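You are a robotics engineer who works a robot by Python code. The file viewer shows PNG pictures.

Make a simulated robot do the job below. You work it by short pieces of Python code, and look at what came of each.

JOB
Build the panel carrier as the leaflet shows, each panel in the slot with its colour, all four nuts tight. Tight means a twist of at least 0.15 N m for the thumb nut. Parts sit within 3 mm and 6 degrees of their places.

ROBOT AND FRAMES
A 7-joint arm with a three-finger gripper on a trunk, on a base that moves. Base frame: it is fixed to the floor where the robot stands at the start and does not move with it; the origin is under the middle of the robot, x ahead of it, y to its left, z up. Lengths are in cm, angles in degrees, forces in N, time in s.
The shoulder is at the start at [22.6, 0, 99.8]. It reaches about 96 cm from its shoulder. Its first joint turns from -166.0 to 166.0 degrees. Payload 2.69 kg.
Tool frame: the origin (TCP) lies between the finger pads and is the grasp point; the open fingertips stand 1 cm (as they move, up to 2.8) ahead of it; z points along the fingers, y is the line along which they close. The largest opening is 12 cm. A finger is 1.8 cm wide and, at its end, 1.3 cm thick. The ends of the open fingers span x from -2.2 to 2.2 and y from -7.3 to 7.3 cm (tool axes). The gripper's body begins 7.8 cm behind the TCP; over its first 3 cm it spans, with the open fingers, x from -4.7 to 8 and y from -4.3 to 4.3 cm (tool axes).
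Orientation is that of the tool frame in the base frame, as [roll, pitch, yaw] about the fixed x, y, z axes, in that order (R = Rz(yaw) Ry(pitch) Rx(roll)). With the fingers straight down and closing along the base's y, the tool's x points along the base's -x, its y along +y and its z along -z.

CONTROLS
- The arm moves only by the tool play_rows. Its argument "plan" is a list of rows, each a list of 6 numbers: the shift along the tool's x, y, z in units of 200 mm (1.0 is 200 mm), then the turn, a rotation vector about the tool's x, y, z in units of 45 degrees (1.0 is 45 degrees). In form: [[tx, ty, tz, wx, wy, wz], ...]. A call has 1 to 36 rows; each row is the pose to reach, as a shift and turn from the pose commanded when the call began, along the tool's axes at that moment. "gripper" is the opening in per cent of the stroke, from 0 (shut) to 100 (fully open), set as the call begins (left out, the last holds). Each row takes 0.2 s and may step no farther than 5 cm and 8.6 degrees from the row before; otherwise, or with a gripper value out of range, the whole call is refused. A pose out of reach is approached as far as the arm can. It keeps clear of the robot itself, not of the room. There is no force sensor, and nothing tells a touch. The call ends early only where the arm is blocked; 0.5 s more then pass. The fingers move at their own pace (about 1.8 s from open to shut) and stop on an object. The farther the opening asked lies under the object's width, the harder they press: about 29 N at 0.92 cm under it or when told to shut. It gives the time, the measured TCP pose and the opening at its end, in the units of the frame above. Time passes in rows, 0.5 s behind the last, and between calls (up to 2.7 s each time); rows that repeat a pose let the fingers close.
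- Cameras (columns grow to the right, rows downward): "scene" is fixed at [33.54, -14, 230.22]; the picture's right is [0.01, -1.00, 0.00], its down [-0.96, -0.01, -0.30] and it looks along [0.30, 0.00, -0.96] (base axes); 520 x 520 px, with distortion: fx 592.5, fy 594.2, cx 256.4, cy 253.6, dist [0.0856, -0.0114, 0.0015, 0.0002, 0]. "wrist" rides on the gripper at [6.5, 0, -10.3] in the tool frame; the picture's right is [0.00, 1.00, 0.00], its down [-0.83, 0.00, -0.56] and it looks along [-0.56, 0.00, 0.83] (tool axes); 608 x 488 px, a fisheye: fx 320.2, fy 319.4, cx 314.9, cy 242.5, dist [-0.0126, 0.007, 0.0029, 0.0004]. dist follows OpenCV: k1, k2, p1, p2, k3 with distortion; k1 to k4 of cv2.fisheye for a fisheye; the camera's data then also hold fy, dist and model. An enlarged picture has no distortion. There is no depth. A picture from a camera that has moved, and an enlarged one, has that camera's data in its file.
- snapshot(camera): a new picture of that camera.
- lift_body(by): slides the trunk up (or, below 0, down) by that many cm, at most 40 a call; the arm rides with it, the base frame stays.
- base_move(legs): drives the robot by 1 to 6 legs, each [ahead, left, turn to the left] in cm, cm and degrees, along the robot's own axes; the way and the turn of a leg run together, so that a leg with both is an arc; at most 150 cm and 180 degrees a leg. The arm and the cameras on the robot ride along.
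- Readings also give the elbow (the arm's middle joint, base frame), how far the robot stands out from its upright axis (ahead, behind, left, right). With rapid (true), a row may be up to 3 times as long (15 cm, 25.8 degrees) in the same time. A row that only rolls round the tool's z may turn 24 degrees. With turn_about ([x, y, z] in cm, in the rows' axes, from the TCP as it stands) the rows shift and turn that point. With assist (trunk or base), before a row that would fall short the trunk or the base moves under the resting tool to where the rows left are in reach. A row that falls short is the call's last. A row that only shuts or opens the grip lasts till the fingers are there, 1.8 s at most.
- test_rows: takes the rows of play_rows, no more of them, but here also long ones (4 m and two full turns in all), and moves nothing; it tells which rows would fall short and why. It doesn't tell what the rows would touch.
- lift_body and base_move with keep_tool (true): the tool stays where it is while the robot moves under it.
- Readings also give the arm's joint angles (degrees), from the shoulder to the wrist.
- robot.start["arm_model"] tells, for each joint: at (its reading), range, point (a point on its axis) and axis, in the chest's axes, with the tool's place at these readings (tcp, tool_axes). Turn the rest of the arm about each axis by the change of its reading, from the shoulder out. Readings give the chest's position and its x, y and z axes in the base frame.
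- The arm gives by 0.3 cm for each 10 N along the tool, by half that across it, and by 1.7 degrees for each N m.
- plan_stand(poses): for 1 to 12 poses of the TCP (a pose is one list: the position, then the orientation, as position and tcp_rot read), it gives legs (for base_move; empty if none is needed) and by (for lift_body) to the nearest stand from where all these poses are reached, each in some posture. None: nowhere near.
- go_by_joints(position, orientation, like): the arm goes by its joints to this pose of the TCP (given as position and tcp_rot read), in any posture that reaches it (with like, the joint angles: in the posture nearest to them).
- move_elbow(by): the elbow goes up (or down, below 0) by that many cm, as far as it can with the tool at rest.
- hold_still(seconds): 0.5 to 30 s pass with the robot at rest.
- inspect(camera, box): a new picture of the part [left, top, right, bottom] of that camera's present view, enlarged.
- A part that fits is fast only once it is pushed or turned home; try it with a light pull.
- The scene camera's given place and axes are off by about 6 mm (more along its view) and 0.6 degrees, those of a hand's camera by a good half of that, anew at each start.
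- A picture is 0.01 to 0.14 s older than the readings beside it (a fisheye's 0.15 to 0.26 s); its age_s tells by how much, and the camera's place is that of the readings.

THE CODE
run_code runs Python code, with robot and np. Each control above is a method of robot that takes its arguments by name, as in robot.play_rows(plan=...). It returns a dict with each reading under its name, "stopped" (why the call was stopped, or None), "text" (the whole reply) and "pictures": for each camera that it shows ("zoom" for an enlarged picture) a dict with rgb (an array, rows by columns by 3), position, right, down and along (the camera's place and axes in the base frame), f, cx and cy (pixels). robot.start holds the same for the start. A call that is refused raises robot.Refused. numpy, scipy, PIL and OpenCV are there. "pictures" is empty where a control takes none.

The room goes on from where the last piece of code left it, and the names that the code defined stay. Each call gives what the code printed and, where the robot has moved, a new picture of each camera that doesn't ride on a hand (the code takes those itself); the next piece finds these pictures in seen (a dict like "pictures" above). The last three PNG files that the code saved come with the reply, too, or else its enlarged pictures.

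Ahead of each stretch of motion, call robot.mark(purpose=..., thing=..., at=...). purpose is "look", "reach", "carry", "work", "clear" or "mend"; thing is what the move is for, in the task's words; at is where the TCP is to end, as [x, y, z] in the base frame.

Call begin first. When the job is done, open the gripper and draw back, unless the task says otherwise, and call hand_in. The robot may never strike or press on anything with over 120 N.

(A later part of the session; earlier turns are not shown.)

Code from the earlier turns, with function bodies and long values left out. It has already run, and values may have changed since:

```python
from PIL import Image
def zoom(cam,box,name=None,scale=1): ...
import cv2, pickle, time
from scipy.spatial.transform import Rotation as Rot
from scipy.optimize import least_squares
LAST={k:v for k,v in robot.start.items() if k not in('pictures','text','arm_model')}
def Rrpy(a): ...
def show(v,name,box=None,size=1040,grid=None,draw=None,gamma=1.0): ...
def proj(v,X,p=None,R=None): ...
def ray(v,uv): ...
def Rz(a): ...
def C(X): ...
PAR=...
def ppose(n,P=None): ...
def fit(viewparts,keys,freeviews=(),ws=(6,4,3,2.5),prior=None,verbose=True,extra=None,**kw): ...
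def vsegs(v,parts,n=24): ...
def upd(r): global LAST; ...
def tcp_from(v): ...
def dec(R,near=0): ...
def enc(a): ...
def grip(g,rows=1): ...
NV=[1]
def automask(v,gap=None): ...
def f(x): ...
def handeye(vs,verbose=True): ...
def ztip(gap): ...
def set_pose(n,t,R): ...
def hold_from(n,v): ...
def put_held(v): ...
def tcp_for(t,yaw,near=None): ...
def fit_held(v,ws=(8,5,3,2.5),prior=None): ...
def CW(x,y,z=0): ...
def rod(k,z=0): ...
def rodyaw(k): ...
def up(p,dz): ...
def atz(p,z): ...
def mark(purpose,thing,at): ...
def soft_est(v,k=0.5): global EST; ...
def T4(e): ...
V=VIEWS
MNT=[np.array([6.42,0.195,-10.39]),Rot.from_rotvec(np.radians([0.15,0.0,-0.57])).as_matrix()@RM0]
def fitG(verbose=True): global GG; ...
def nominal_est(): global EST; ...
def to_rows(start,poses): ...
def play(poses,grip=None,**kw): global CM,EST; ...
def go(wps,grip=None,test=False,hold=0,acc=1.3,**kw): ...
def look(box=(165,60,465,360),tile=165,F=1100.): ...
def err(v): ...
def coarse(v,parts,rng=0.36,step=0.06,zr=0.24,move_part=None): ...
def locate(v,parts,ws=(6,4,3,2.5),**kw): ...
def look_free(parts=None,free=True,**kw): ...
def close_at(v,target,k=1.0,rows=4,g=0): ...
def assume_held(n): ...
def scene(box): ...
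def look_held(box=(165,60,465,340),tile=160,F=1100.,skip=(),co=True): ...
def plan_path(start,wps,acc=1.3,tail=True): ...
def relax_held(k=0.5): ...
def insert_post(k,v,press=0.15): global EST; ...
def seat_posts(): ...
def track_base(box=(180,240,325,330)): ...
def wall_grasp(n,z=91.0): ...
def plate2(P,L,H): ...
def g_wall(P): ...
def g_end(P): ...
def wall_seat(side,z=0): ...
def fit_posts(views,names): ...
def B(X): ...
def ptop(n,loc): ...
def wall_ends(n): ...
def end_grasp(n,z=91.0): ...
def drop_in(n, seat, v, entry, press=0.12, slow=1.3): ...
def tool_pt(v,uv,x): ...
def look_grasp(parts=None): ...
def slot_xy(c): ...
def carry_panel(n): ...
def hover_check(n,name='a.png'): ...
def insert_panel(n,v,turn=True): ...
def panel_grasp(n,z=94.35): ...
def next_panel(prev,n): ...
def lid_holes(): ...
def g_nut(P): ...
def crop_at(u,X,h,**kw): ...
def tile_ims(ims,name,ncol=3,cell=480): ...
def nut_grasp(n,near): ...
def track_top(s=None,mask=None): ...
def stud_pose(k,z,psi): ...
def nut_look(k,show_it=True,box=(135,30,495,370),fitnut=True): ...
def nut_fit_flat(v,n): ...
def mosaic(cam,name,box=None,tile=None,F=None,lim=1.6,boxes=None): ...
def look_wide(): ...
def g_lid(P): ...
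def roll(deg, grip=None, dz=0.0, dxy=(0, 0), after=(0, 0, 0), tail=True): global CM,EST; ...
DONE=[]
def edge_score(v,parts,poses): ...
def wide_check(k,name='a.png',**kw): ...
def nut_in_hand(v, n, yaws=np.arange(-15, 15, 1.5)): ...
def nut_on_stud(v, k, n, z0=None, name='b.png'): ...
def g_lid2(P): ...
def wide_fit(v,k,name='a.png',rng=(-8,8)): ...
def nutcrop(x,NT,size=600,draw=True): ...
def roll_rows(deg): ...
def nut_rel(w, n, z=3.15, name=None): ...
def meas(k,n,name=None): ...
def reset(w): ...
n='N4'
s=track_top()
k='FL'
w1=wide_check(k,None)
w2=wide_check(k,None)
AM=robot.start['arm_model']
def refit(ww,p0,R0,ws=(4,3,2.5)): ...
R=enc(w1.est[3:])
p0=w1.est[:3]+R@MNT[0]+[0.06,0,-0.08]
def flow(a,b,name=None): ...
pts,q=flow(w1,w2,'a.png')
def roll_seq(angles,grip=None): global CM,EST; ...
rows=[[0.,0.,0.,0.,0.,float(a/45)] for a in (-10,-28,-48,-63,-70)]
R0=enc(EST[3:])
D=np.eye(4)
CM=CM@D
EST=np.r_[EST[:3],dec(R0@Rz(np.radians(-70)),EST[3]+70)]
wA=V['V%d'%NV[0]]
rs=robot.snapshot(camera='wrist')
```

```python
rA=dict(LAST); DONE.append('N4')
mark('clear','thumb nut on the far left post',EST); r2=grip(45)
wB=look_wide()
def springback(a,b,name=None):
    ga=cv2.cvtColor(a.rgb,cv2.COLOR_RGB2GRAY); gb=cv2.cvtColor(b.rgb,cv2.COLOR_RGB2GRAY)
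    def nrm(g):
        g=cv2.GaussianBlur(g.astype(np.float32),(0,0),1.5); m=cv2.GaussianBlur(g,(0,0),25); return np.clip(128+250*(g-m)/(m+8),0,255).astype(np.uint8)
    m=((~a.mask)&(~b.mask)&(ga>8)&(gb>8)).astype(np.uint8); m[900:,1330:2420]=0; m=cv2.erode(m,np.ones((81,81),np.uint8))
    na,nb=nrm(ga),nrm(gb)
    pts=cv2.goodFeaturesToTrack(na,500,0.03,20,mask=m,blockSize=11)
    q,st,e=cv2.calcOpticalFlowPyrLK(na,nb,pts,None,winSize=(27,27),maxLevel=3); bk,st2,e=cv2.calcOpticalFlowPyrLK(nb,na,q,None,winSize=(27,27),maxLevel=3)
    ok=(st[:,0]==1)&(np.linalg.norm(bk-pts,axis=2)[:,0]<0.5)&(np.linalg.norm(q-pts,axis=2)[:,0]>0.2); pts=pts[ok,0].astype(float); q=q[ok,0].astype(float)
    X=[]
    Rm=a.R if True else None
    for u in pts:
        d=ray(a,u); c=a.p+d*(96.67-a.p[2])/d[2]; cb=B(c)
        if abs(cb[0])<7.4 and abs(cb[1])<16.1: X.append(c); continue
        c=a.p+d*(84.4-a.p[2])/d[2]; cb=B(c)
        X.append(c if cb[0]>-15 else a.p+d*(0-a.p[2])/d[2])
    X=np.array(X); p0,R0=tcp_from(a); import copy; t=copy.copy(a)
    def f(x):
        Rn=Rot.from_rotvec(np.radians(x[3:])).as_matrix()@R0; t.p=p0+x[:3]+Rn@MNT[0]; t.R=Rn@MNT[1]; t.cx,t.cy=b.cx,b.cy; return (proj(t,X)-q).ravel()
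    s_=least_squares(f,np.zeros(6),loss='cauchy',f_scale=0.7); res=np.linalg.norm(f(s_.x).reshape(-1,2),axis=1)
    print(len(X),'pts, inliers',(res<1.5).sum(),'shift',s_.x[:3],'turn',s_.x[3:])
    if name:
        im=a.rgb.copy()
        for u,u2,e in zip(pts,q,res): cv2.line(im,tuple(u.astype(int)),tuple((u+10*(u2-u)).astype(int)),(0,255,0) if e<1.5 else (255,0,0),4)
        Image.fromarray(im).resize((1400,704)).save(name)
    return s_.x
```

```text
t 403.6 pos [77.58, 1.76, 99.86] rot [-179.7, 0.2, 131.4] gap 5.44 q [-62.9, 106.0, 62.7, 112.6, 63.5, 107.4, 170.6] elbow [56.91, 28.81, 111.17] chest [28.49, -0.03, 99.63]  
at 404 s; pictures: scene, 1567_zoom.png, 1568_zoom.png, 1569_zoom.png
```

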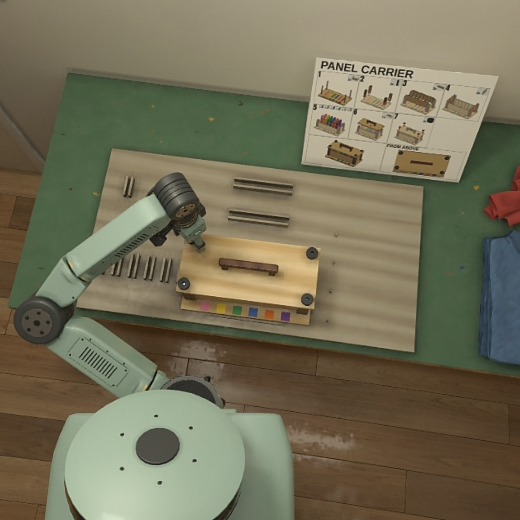

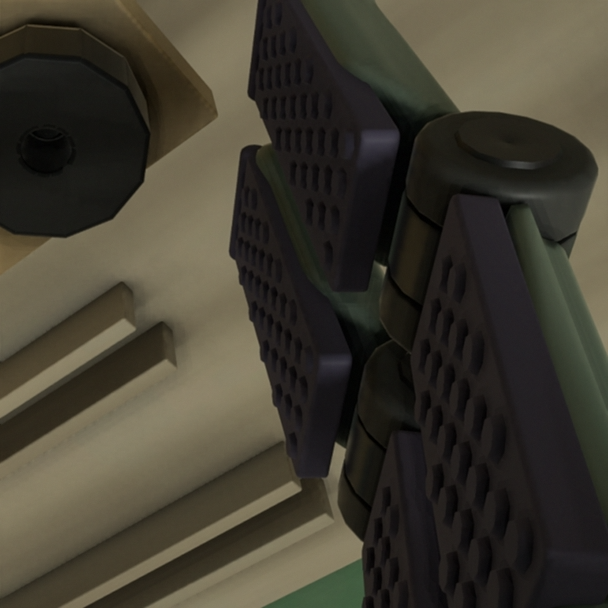

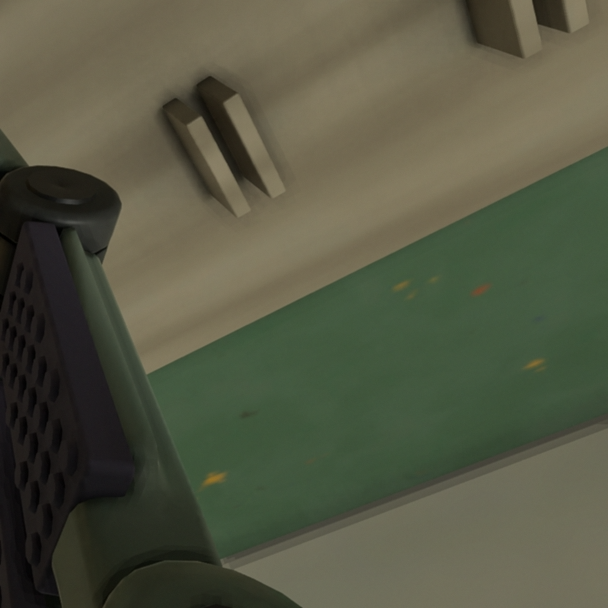

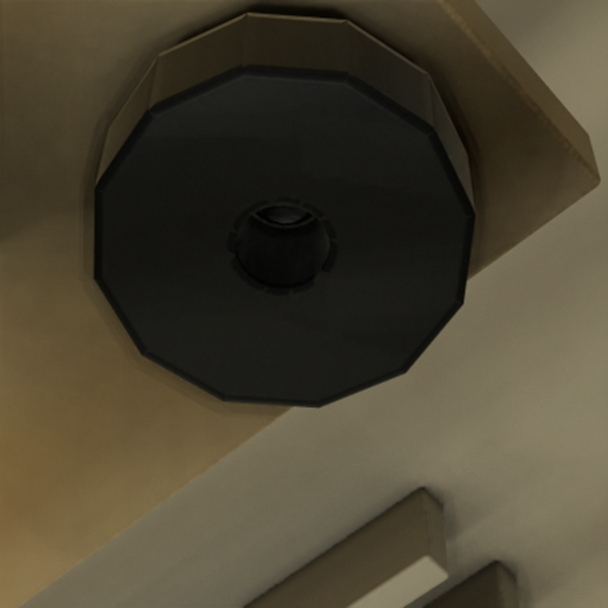

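```python
print('N4 long twist -> open'); springback(wA,wB,'a.png')
print('N4 first twist -> hold'); i1=int(w1.name[1:]); springback(V['V%d'%(i1-1)],w1)
print('N4 hold -> open'); springback(w1,w2)
print('N1 twist -> hold'); springback(V['V68'],V['V69'])
print('N2 twist -> open'); springback(V['V96'],V['V97'],'b.png'); print(V['V96'].est,V['V96'].gap,V['V97'].gap)
meas(k,n,'c.png')
```

```text
N4 long twist -> open
74 pts, inliers 64 shift [ 0.006  0.138 -0.008] turn [-0.129 -0.042 -1.069]
N4 first twist -> hold
84 pts, inliers 70 shift [-0.     0.017 -0.008] turn [-0.12  -0.187 -1.067]
N4 hold -> open
91 pts, inliers 79 shift [ 0.12   0.    -0.005] turn [-0.028  0.035 -0.089]
N1 twist -> hold
30 pts, inliers 23 shift [ 0.021 -0.012  0.014] turn [ 0.44   0.158 -1.918]
N2 twist -> open
102 pts, inliers 64 shift [-0.009 -0.129  0.119] turn [-0.093  0.033 -0.924]
[ 63.101 -25.407 100.12  -99.      0.      0.   ] 2.65 4.37
coarse [ 0.04  0.16 -0.08] 1.71 at0 1.05 165
pts 528 actual-EST [ 0.072  0.083 -0.114 -0.039 -0.1   -0.136] TCP - stud axis [-0.011  0.076] TCP above lid 3.273
   nut vs hand -3.5 world yaw30 23.0 score 35.3 (worst 24.2) [ 1.012 -6.     0.   ]
   >>> height 0.071  nut vs hand -3.5  yaw30 23.1
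at 404 s; pictures: a.png, b.png, c.png
```

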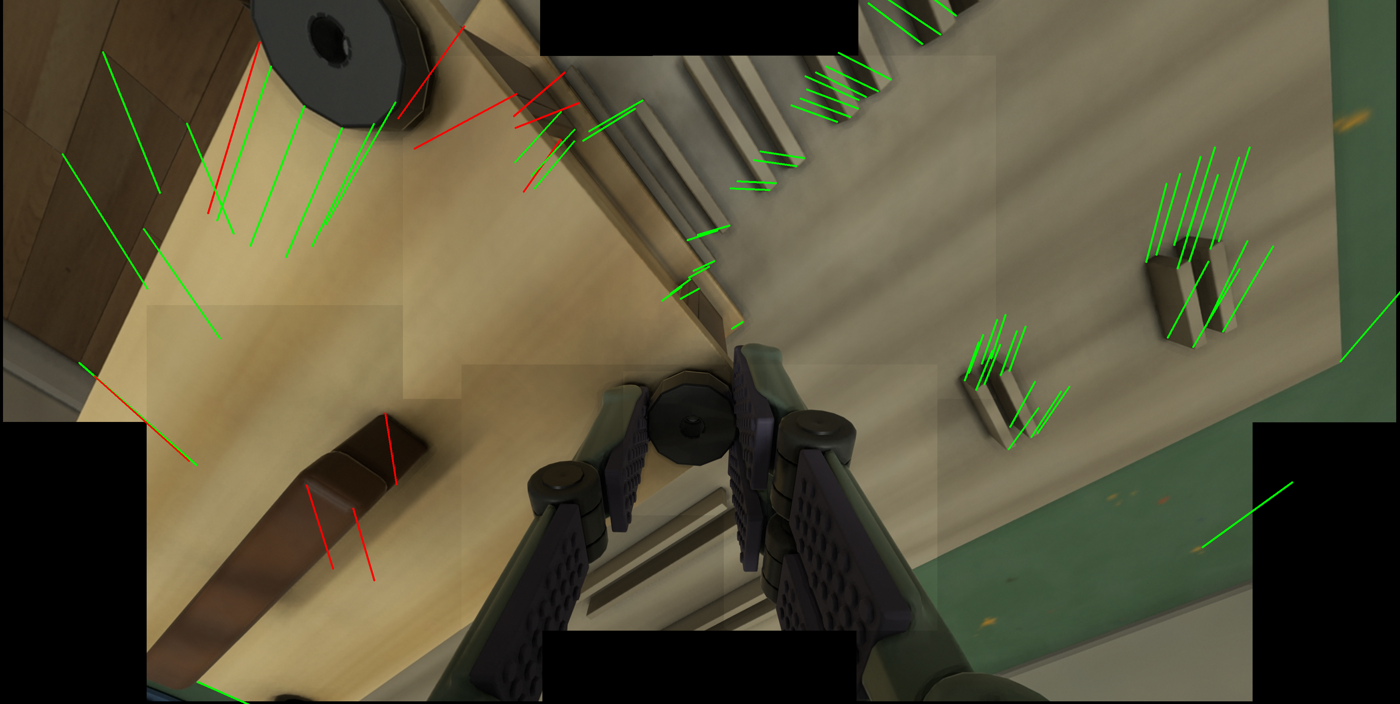

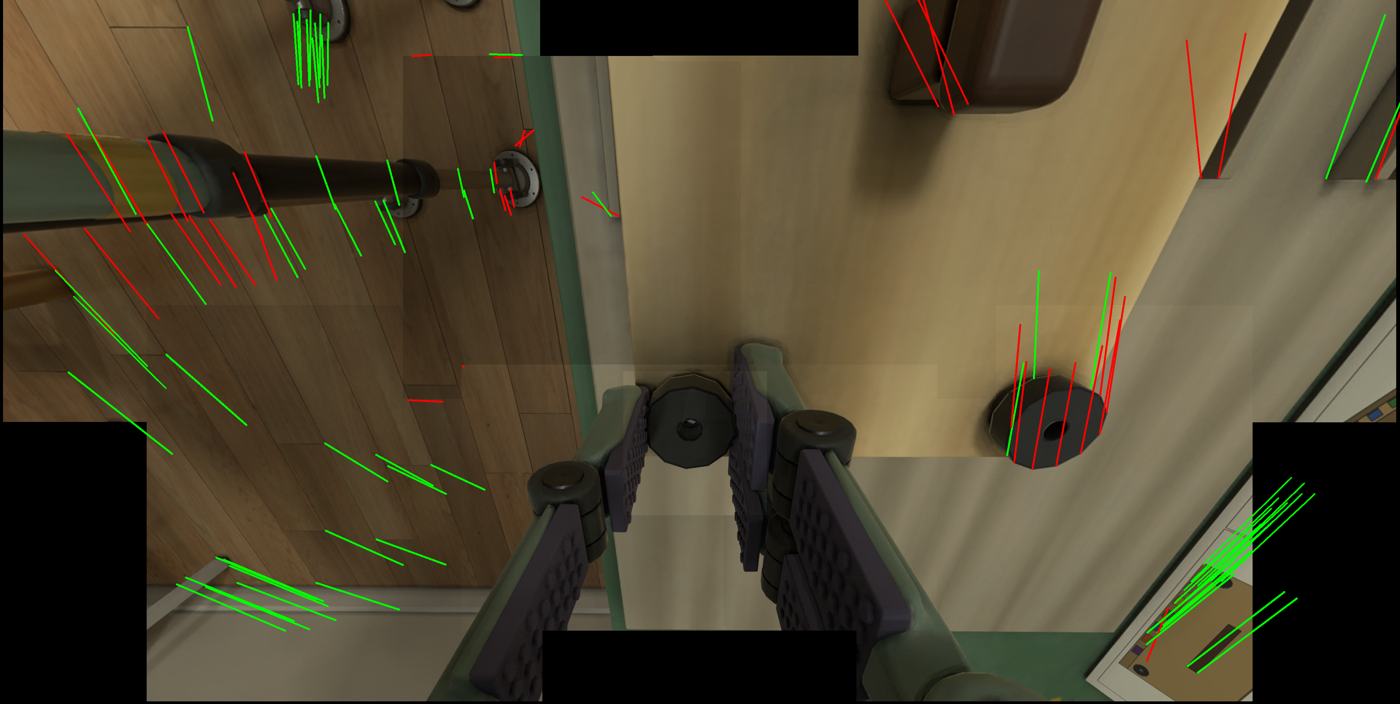

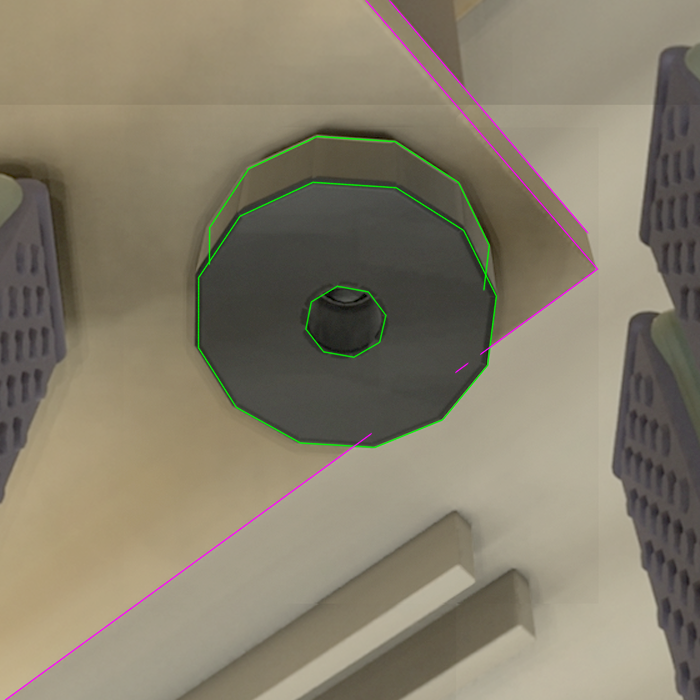

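```python
end=np.r_[76,16,113,EST[3]+40,0,0]
a=atz(EST,106); a[3]+=8
mark('clear','panel carrier',end)
go([(a,3.2,3),(end,4.0)],grip=100)
s=scene([160,215,345,345]); track_top(s)
for m,kk in [('N1','FR'),('N3','NL'),('N2','NR'),('N4','FL')]:
    PAR[m+'.x'],PAR[m+'.y']=rod(kk)[:2]; PAR[m+'.z']=PAR['base.z']+PAR['pH']+PAR['lt']+0.06
    fit([(s,[m])],[m+'.x',m+'.y'],[],ws=(3,2.5,2),verbose=False); print(m,kk,'off its stud',ppose(m)[0][:2]-rod(kk)[:2])
show(s,'a.png',size=1300,gamma=0.8)
rw=robot.snapshot(camera='wrist'); Image.fromarray(rw['pictures']['wrist']['rgb']).resize((1216,976)).save('b.png')
zoom('scene',[295,50,505,190],'c.png',2)
```

```text
would fall short: row 7, 8, 9, 10, 11 (row 7: the arm would meet the robot's body; short by 1.2 cm and 2.0 degrees; another posture of the arm reaches the last pose; with assist the robot looks for a place from which the rows are in reach)
Traceback (most recent call last):
  File "code145", line 4, in <module>
    go([(a,3.2,3),(end,4.0)],grip=100)
    ~~^^^^^^^^^^^^^^^^^^^^^^^^^^^^^^^^
  File "code30", line 49, in go
    if 'every row is in reach' not in t: print(t); raise RuntimeError('not in reach')
                                                   ^^^^^^^^^^^^^^^^^^^^^^^^^^^^^^^^^^
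RuntimeError: not in reach
at 404 s; pictures: scene
```

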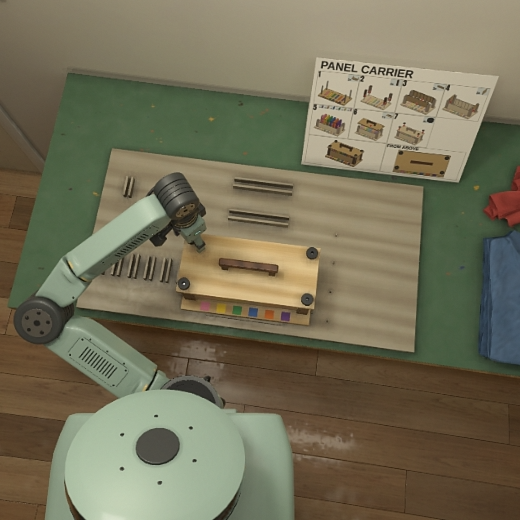

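```python
for e in [(80,14,110,40),(82,16,110,40),(84,16,111,30),(80,12,108,20),(82,14,112,60),(84,18,110,60),(79,6,112,30)]:
    end=np.r_[e[:3],EST[3]+e[3],0,0]; a=atz(EST,105.5); a[3]+=8
    print(e,end=' ') if False else None
    print(e); go([(a,3.2,3),(end,4.0)],test=True)
```

```text
(80, 14, 110, 40)
11 rows every row is in reach
(82, 16, 110, 40)
11 rows every row is in reach
(84, 16, 111, 30)
11 rows every row is in reach
(80, 12, 108, 20)
9 rows every row is in reach
(82, 14, 112, 60)
14 rows every row is in reach
(84, 18, 110, 60)
14 rows every row is in reach
(79, 6, 112, 30)
10 rows every row is in reach
at 404 s; pictures: scene
```

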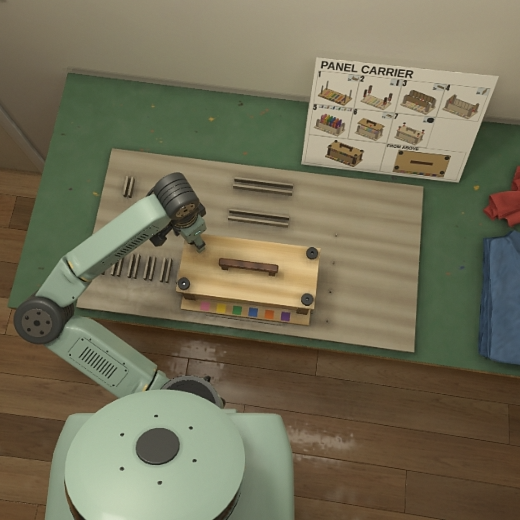

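```python
end=np.r_[82,16,110,EST[3]+40,0,0]; a=atz(EST,105.5); a[3]+=8
mark('clear','panel carrier',end)
go([(a,3.2,3),(end,4.0)],grip=100)
s=scene([160,215,345,345]); track_top(s)
for m,kk in [('N1','FR'),('N3','NL'),('N2','NR'),('N4','FL')]:
    PAR[m+'.x'],PAR[m+'.y']=rod(kk)[:2]; PAR[m+'.z']=PAR['base.z']+PAR['pH']+PAR['lt']+0.06
    fit([(s,[m])],[m+'.x',m+'.y'],[],ws=(3,2.5,2),verbose=False); print(m,kk,'off its stud',ppose(m)[0][:2]-rod(kk)[:2])
show(s,'a.png',size=1300,gamma=0.8)
rw=robot.snapshot(camera='wrist'); Image.fromarray(rw['pictures']['wrist']['rgb']).resize((1216,976)).save('b.png')
z=robot.inspect(camera='scene',box=[295,50,505,190]); im=Image.fromarray(z['pictures']['zoom']['rgb']); im.resize((im.width*2,im.height*2),Image.LANCZOS).save('c.png')
```

```text
t 406.3 pos [81.88, 16.11, 109.88] rot [-179.9, -0.3, 171.2] gap 12.01 q [-69.7, 115.2, 63.6, 86.2, 63.6, 115.5, 160.0] elbow [52.61, 28.71, 116.43] chest [28.5, -0.05, 99.75]  
rows 11 EST [ 82.   16.  110.   -8.5   0.    0. ] read-EST [-0.12  0.11 -0.12] [-0.3   -0.053  0.312]
S22/base:120,0.09 S22/lid:302,0.13
base.x=70.404(-0.006,s0.004) base.y=-11.947(+0.019,s0.006) base.yaw=-7.215(-0.023,s0.032) lid.x=70.418(-0.004,s0.002) lid.y=-12.003(+0.024,s0.003) lid.yaw=-187.167(-0.008,s0.012)
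lid in base [ 0.021 -0.054 10.401] 0.04826630092559281
N1 FR off its stud [ 0.017 -0.005]
N3 NL off its stud [0.006 0.022]
N2 NR off its stud [ 0.015 -0.014]
N4 FL off its stud [0.012 0.023]
at 406 s; pictures: scene, a.png, b.png, c.png
```

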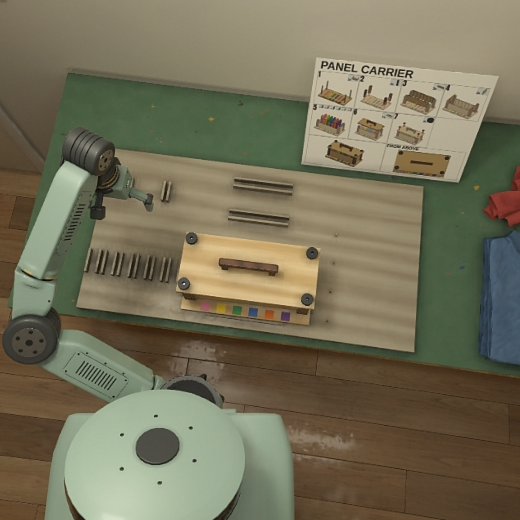

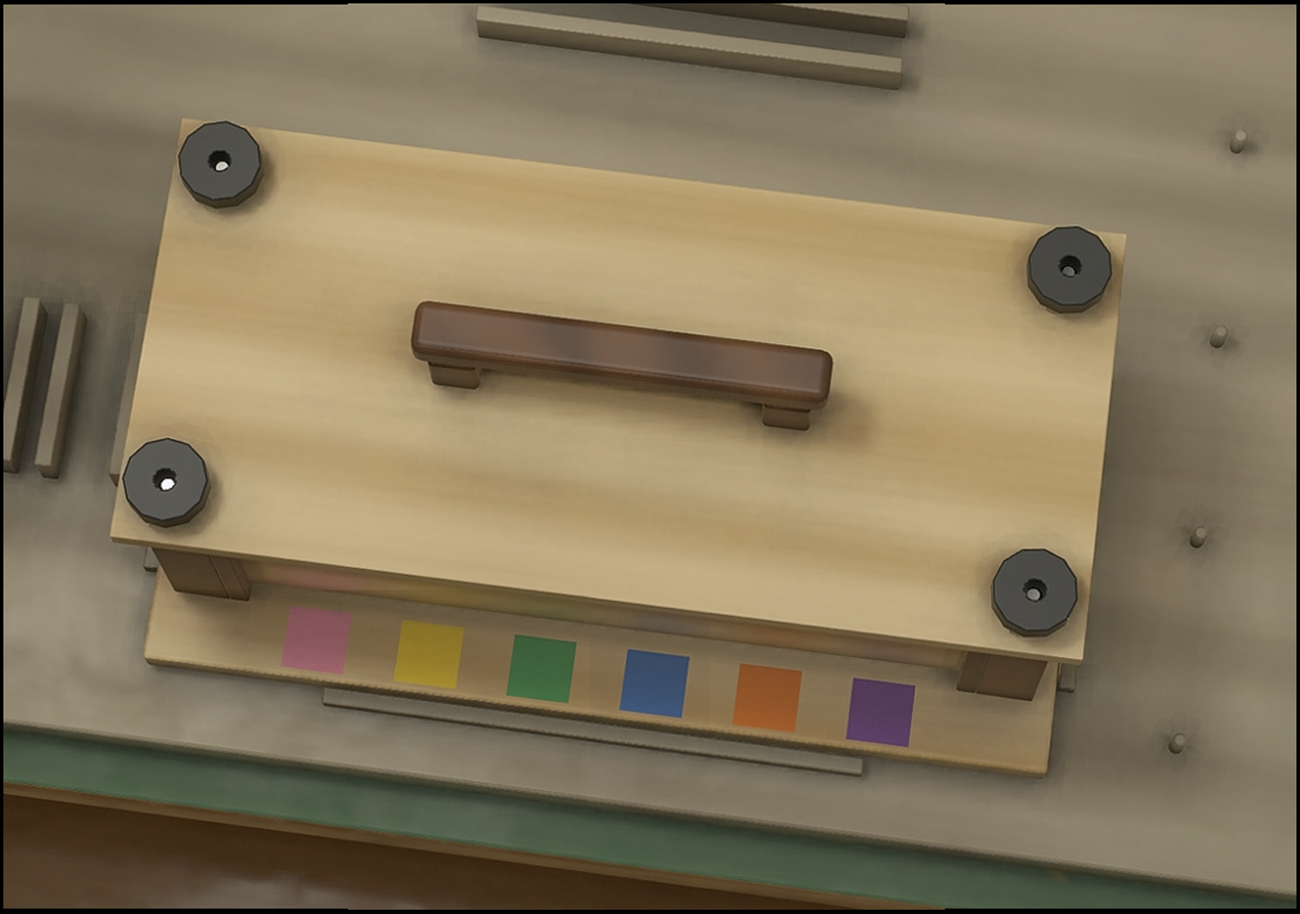

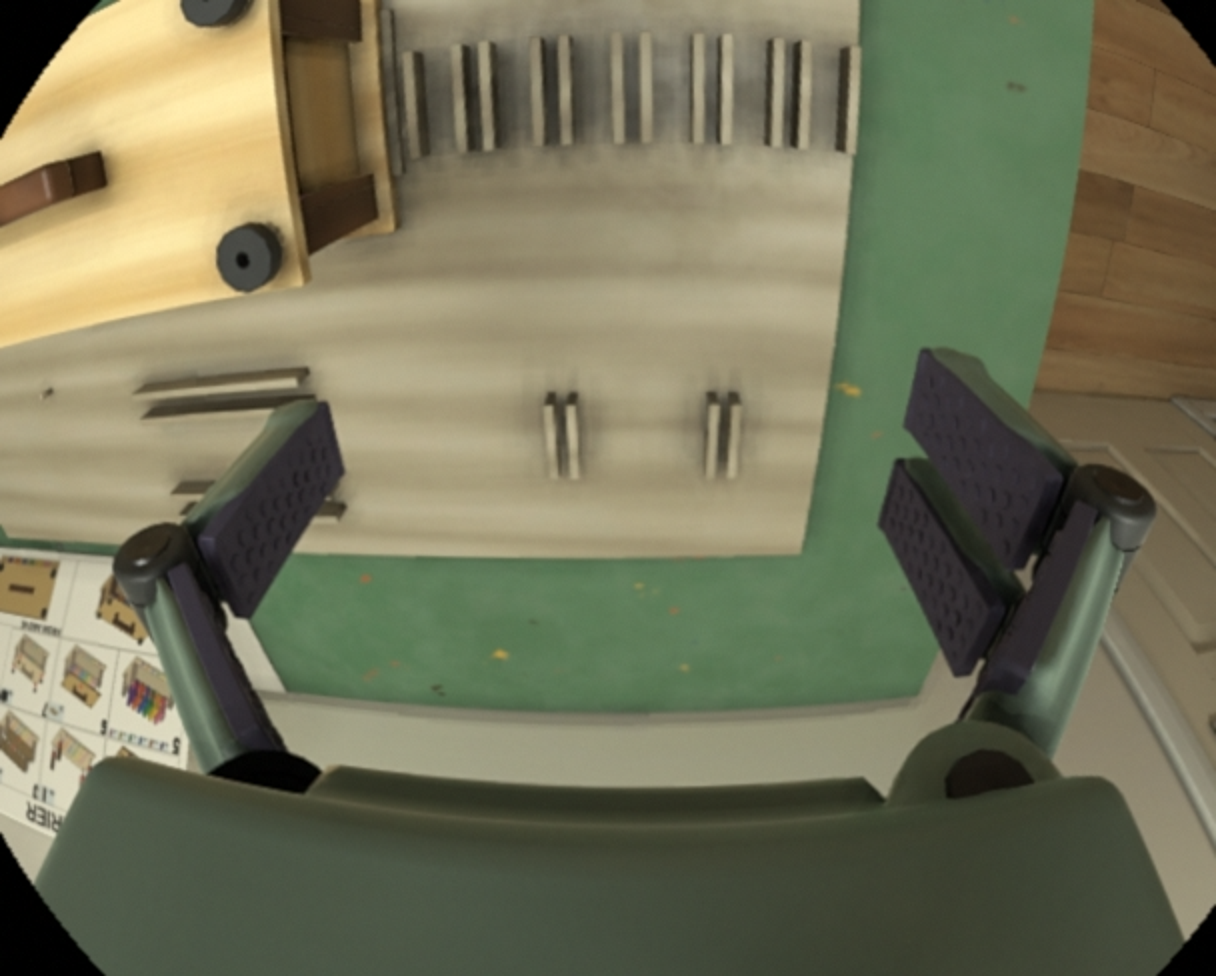

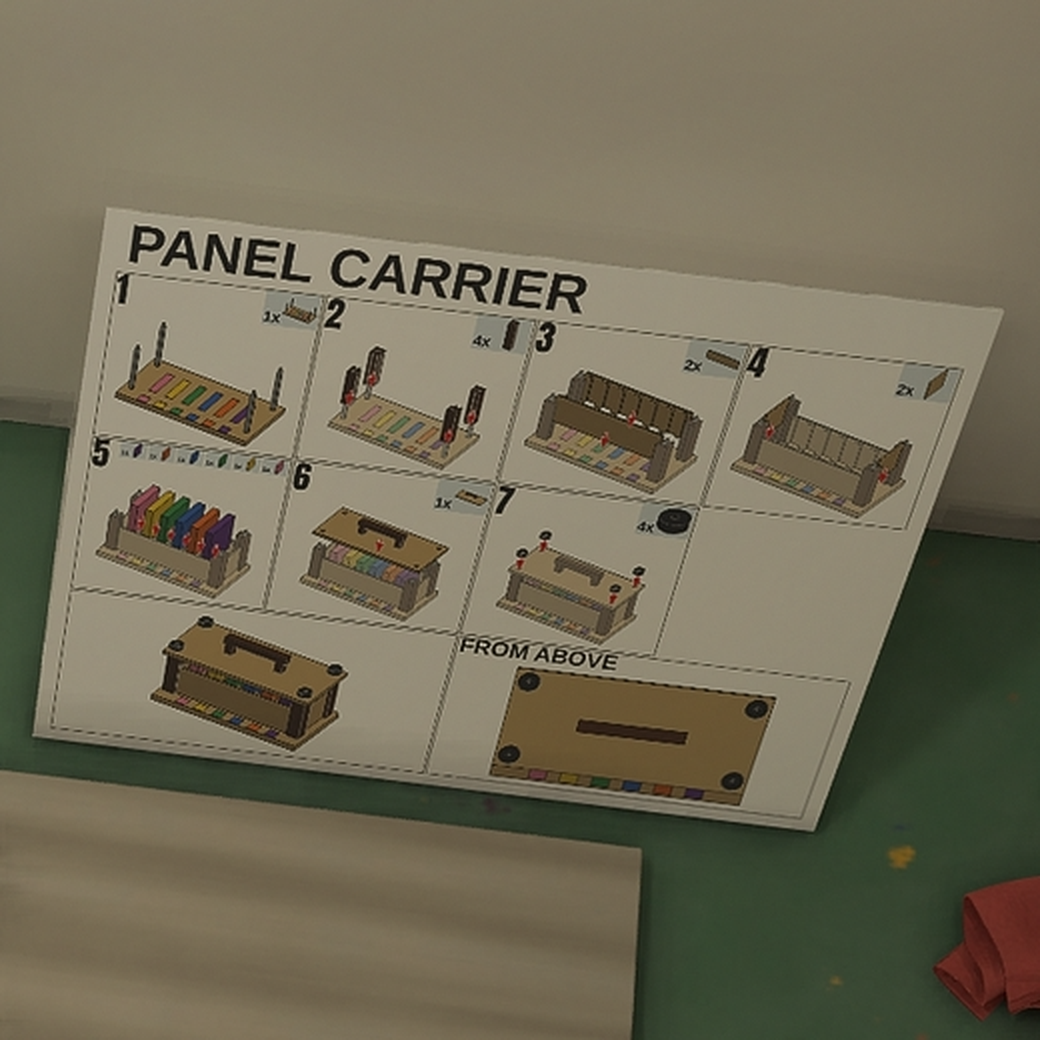

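```python
a0=robot.start['pictures']['scene']['rgb']; a1=robot.snapshot(camera='scene')['pictures']['scene']['rgb']
d=np.abs(cv2.GaussianBlur(a0,(0,0),1).astype(int)-cv2.GaussianBlur(a1,(0,0),1).astype(int)).max(2); d=np.clip(d*4,0,255).astype(np.uint8)
Image.fromarray(np.hstack([a0,a1,np.dstack([d]*3)])).save('a.png')
```

```text
at 406 s; pictures: a.png
```

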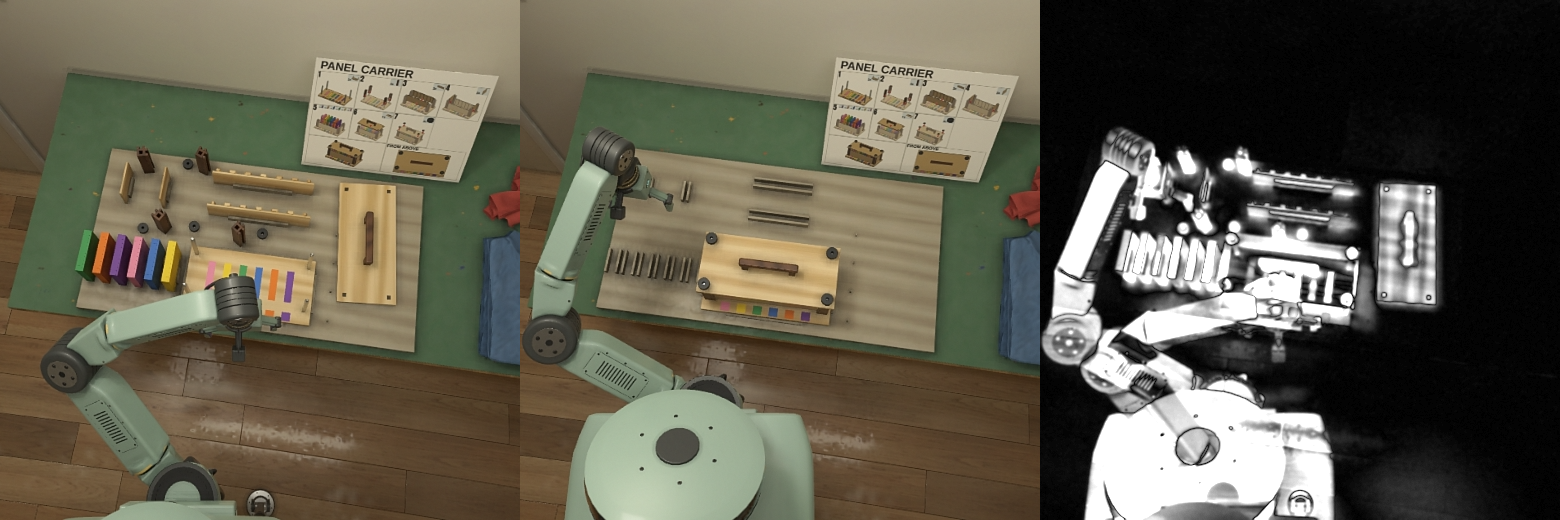

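Request:
hand_in()

```text
Handed in.
```

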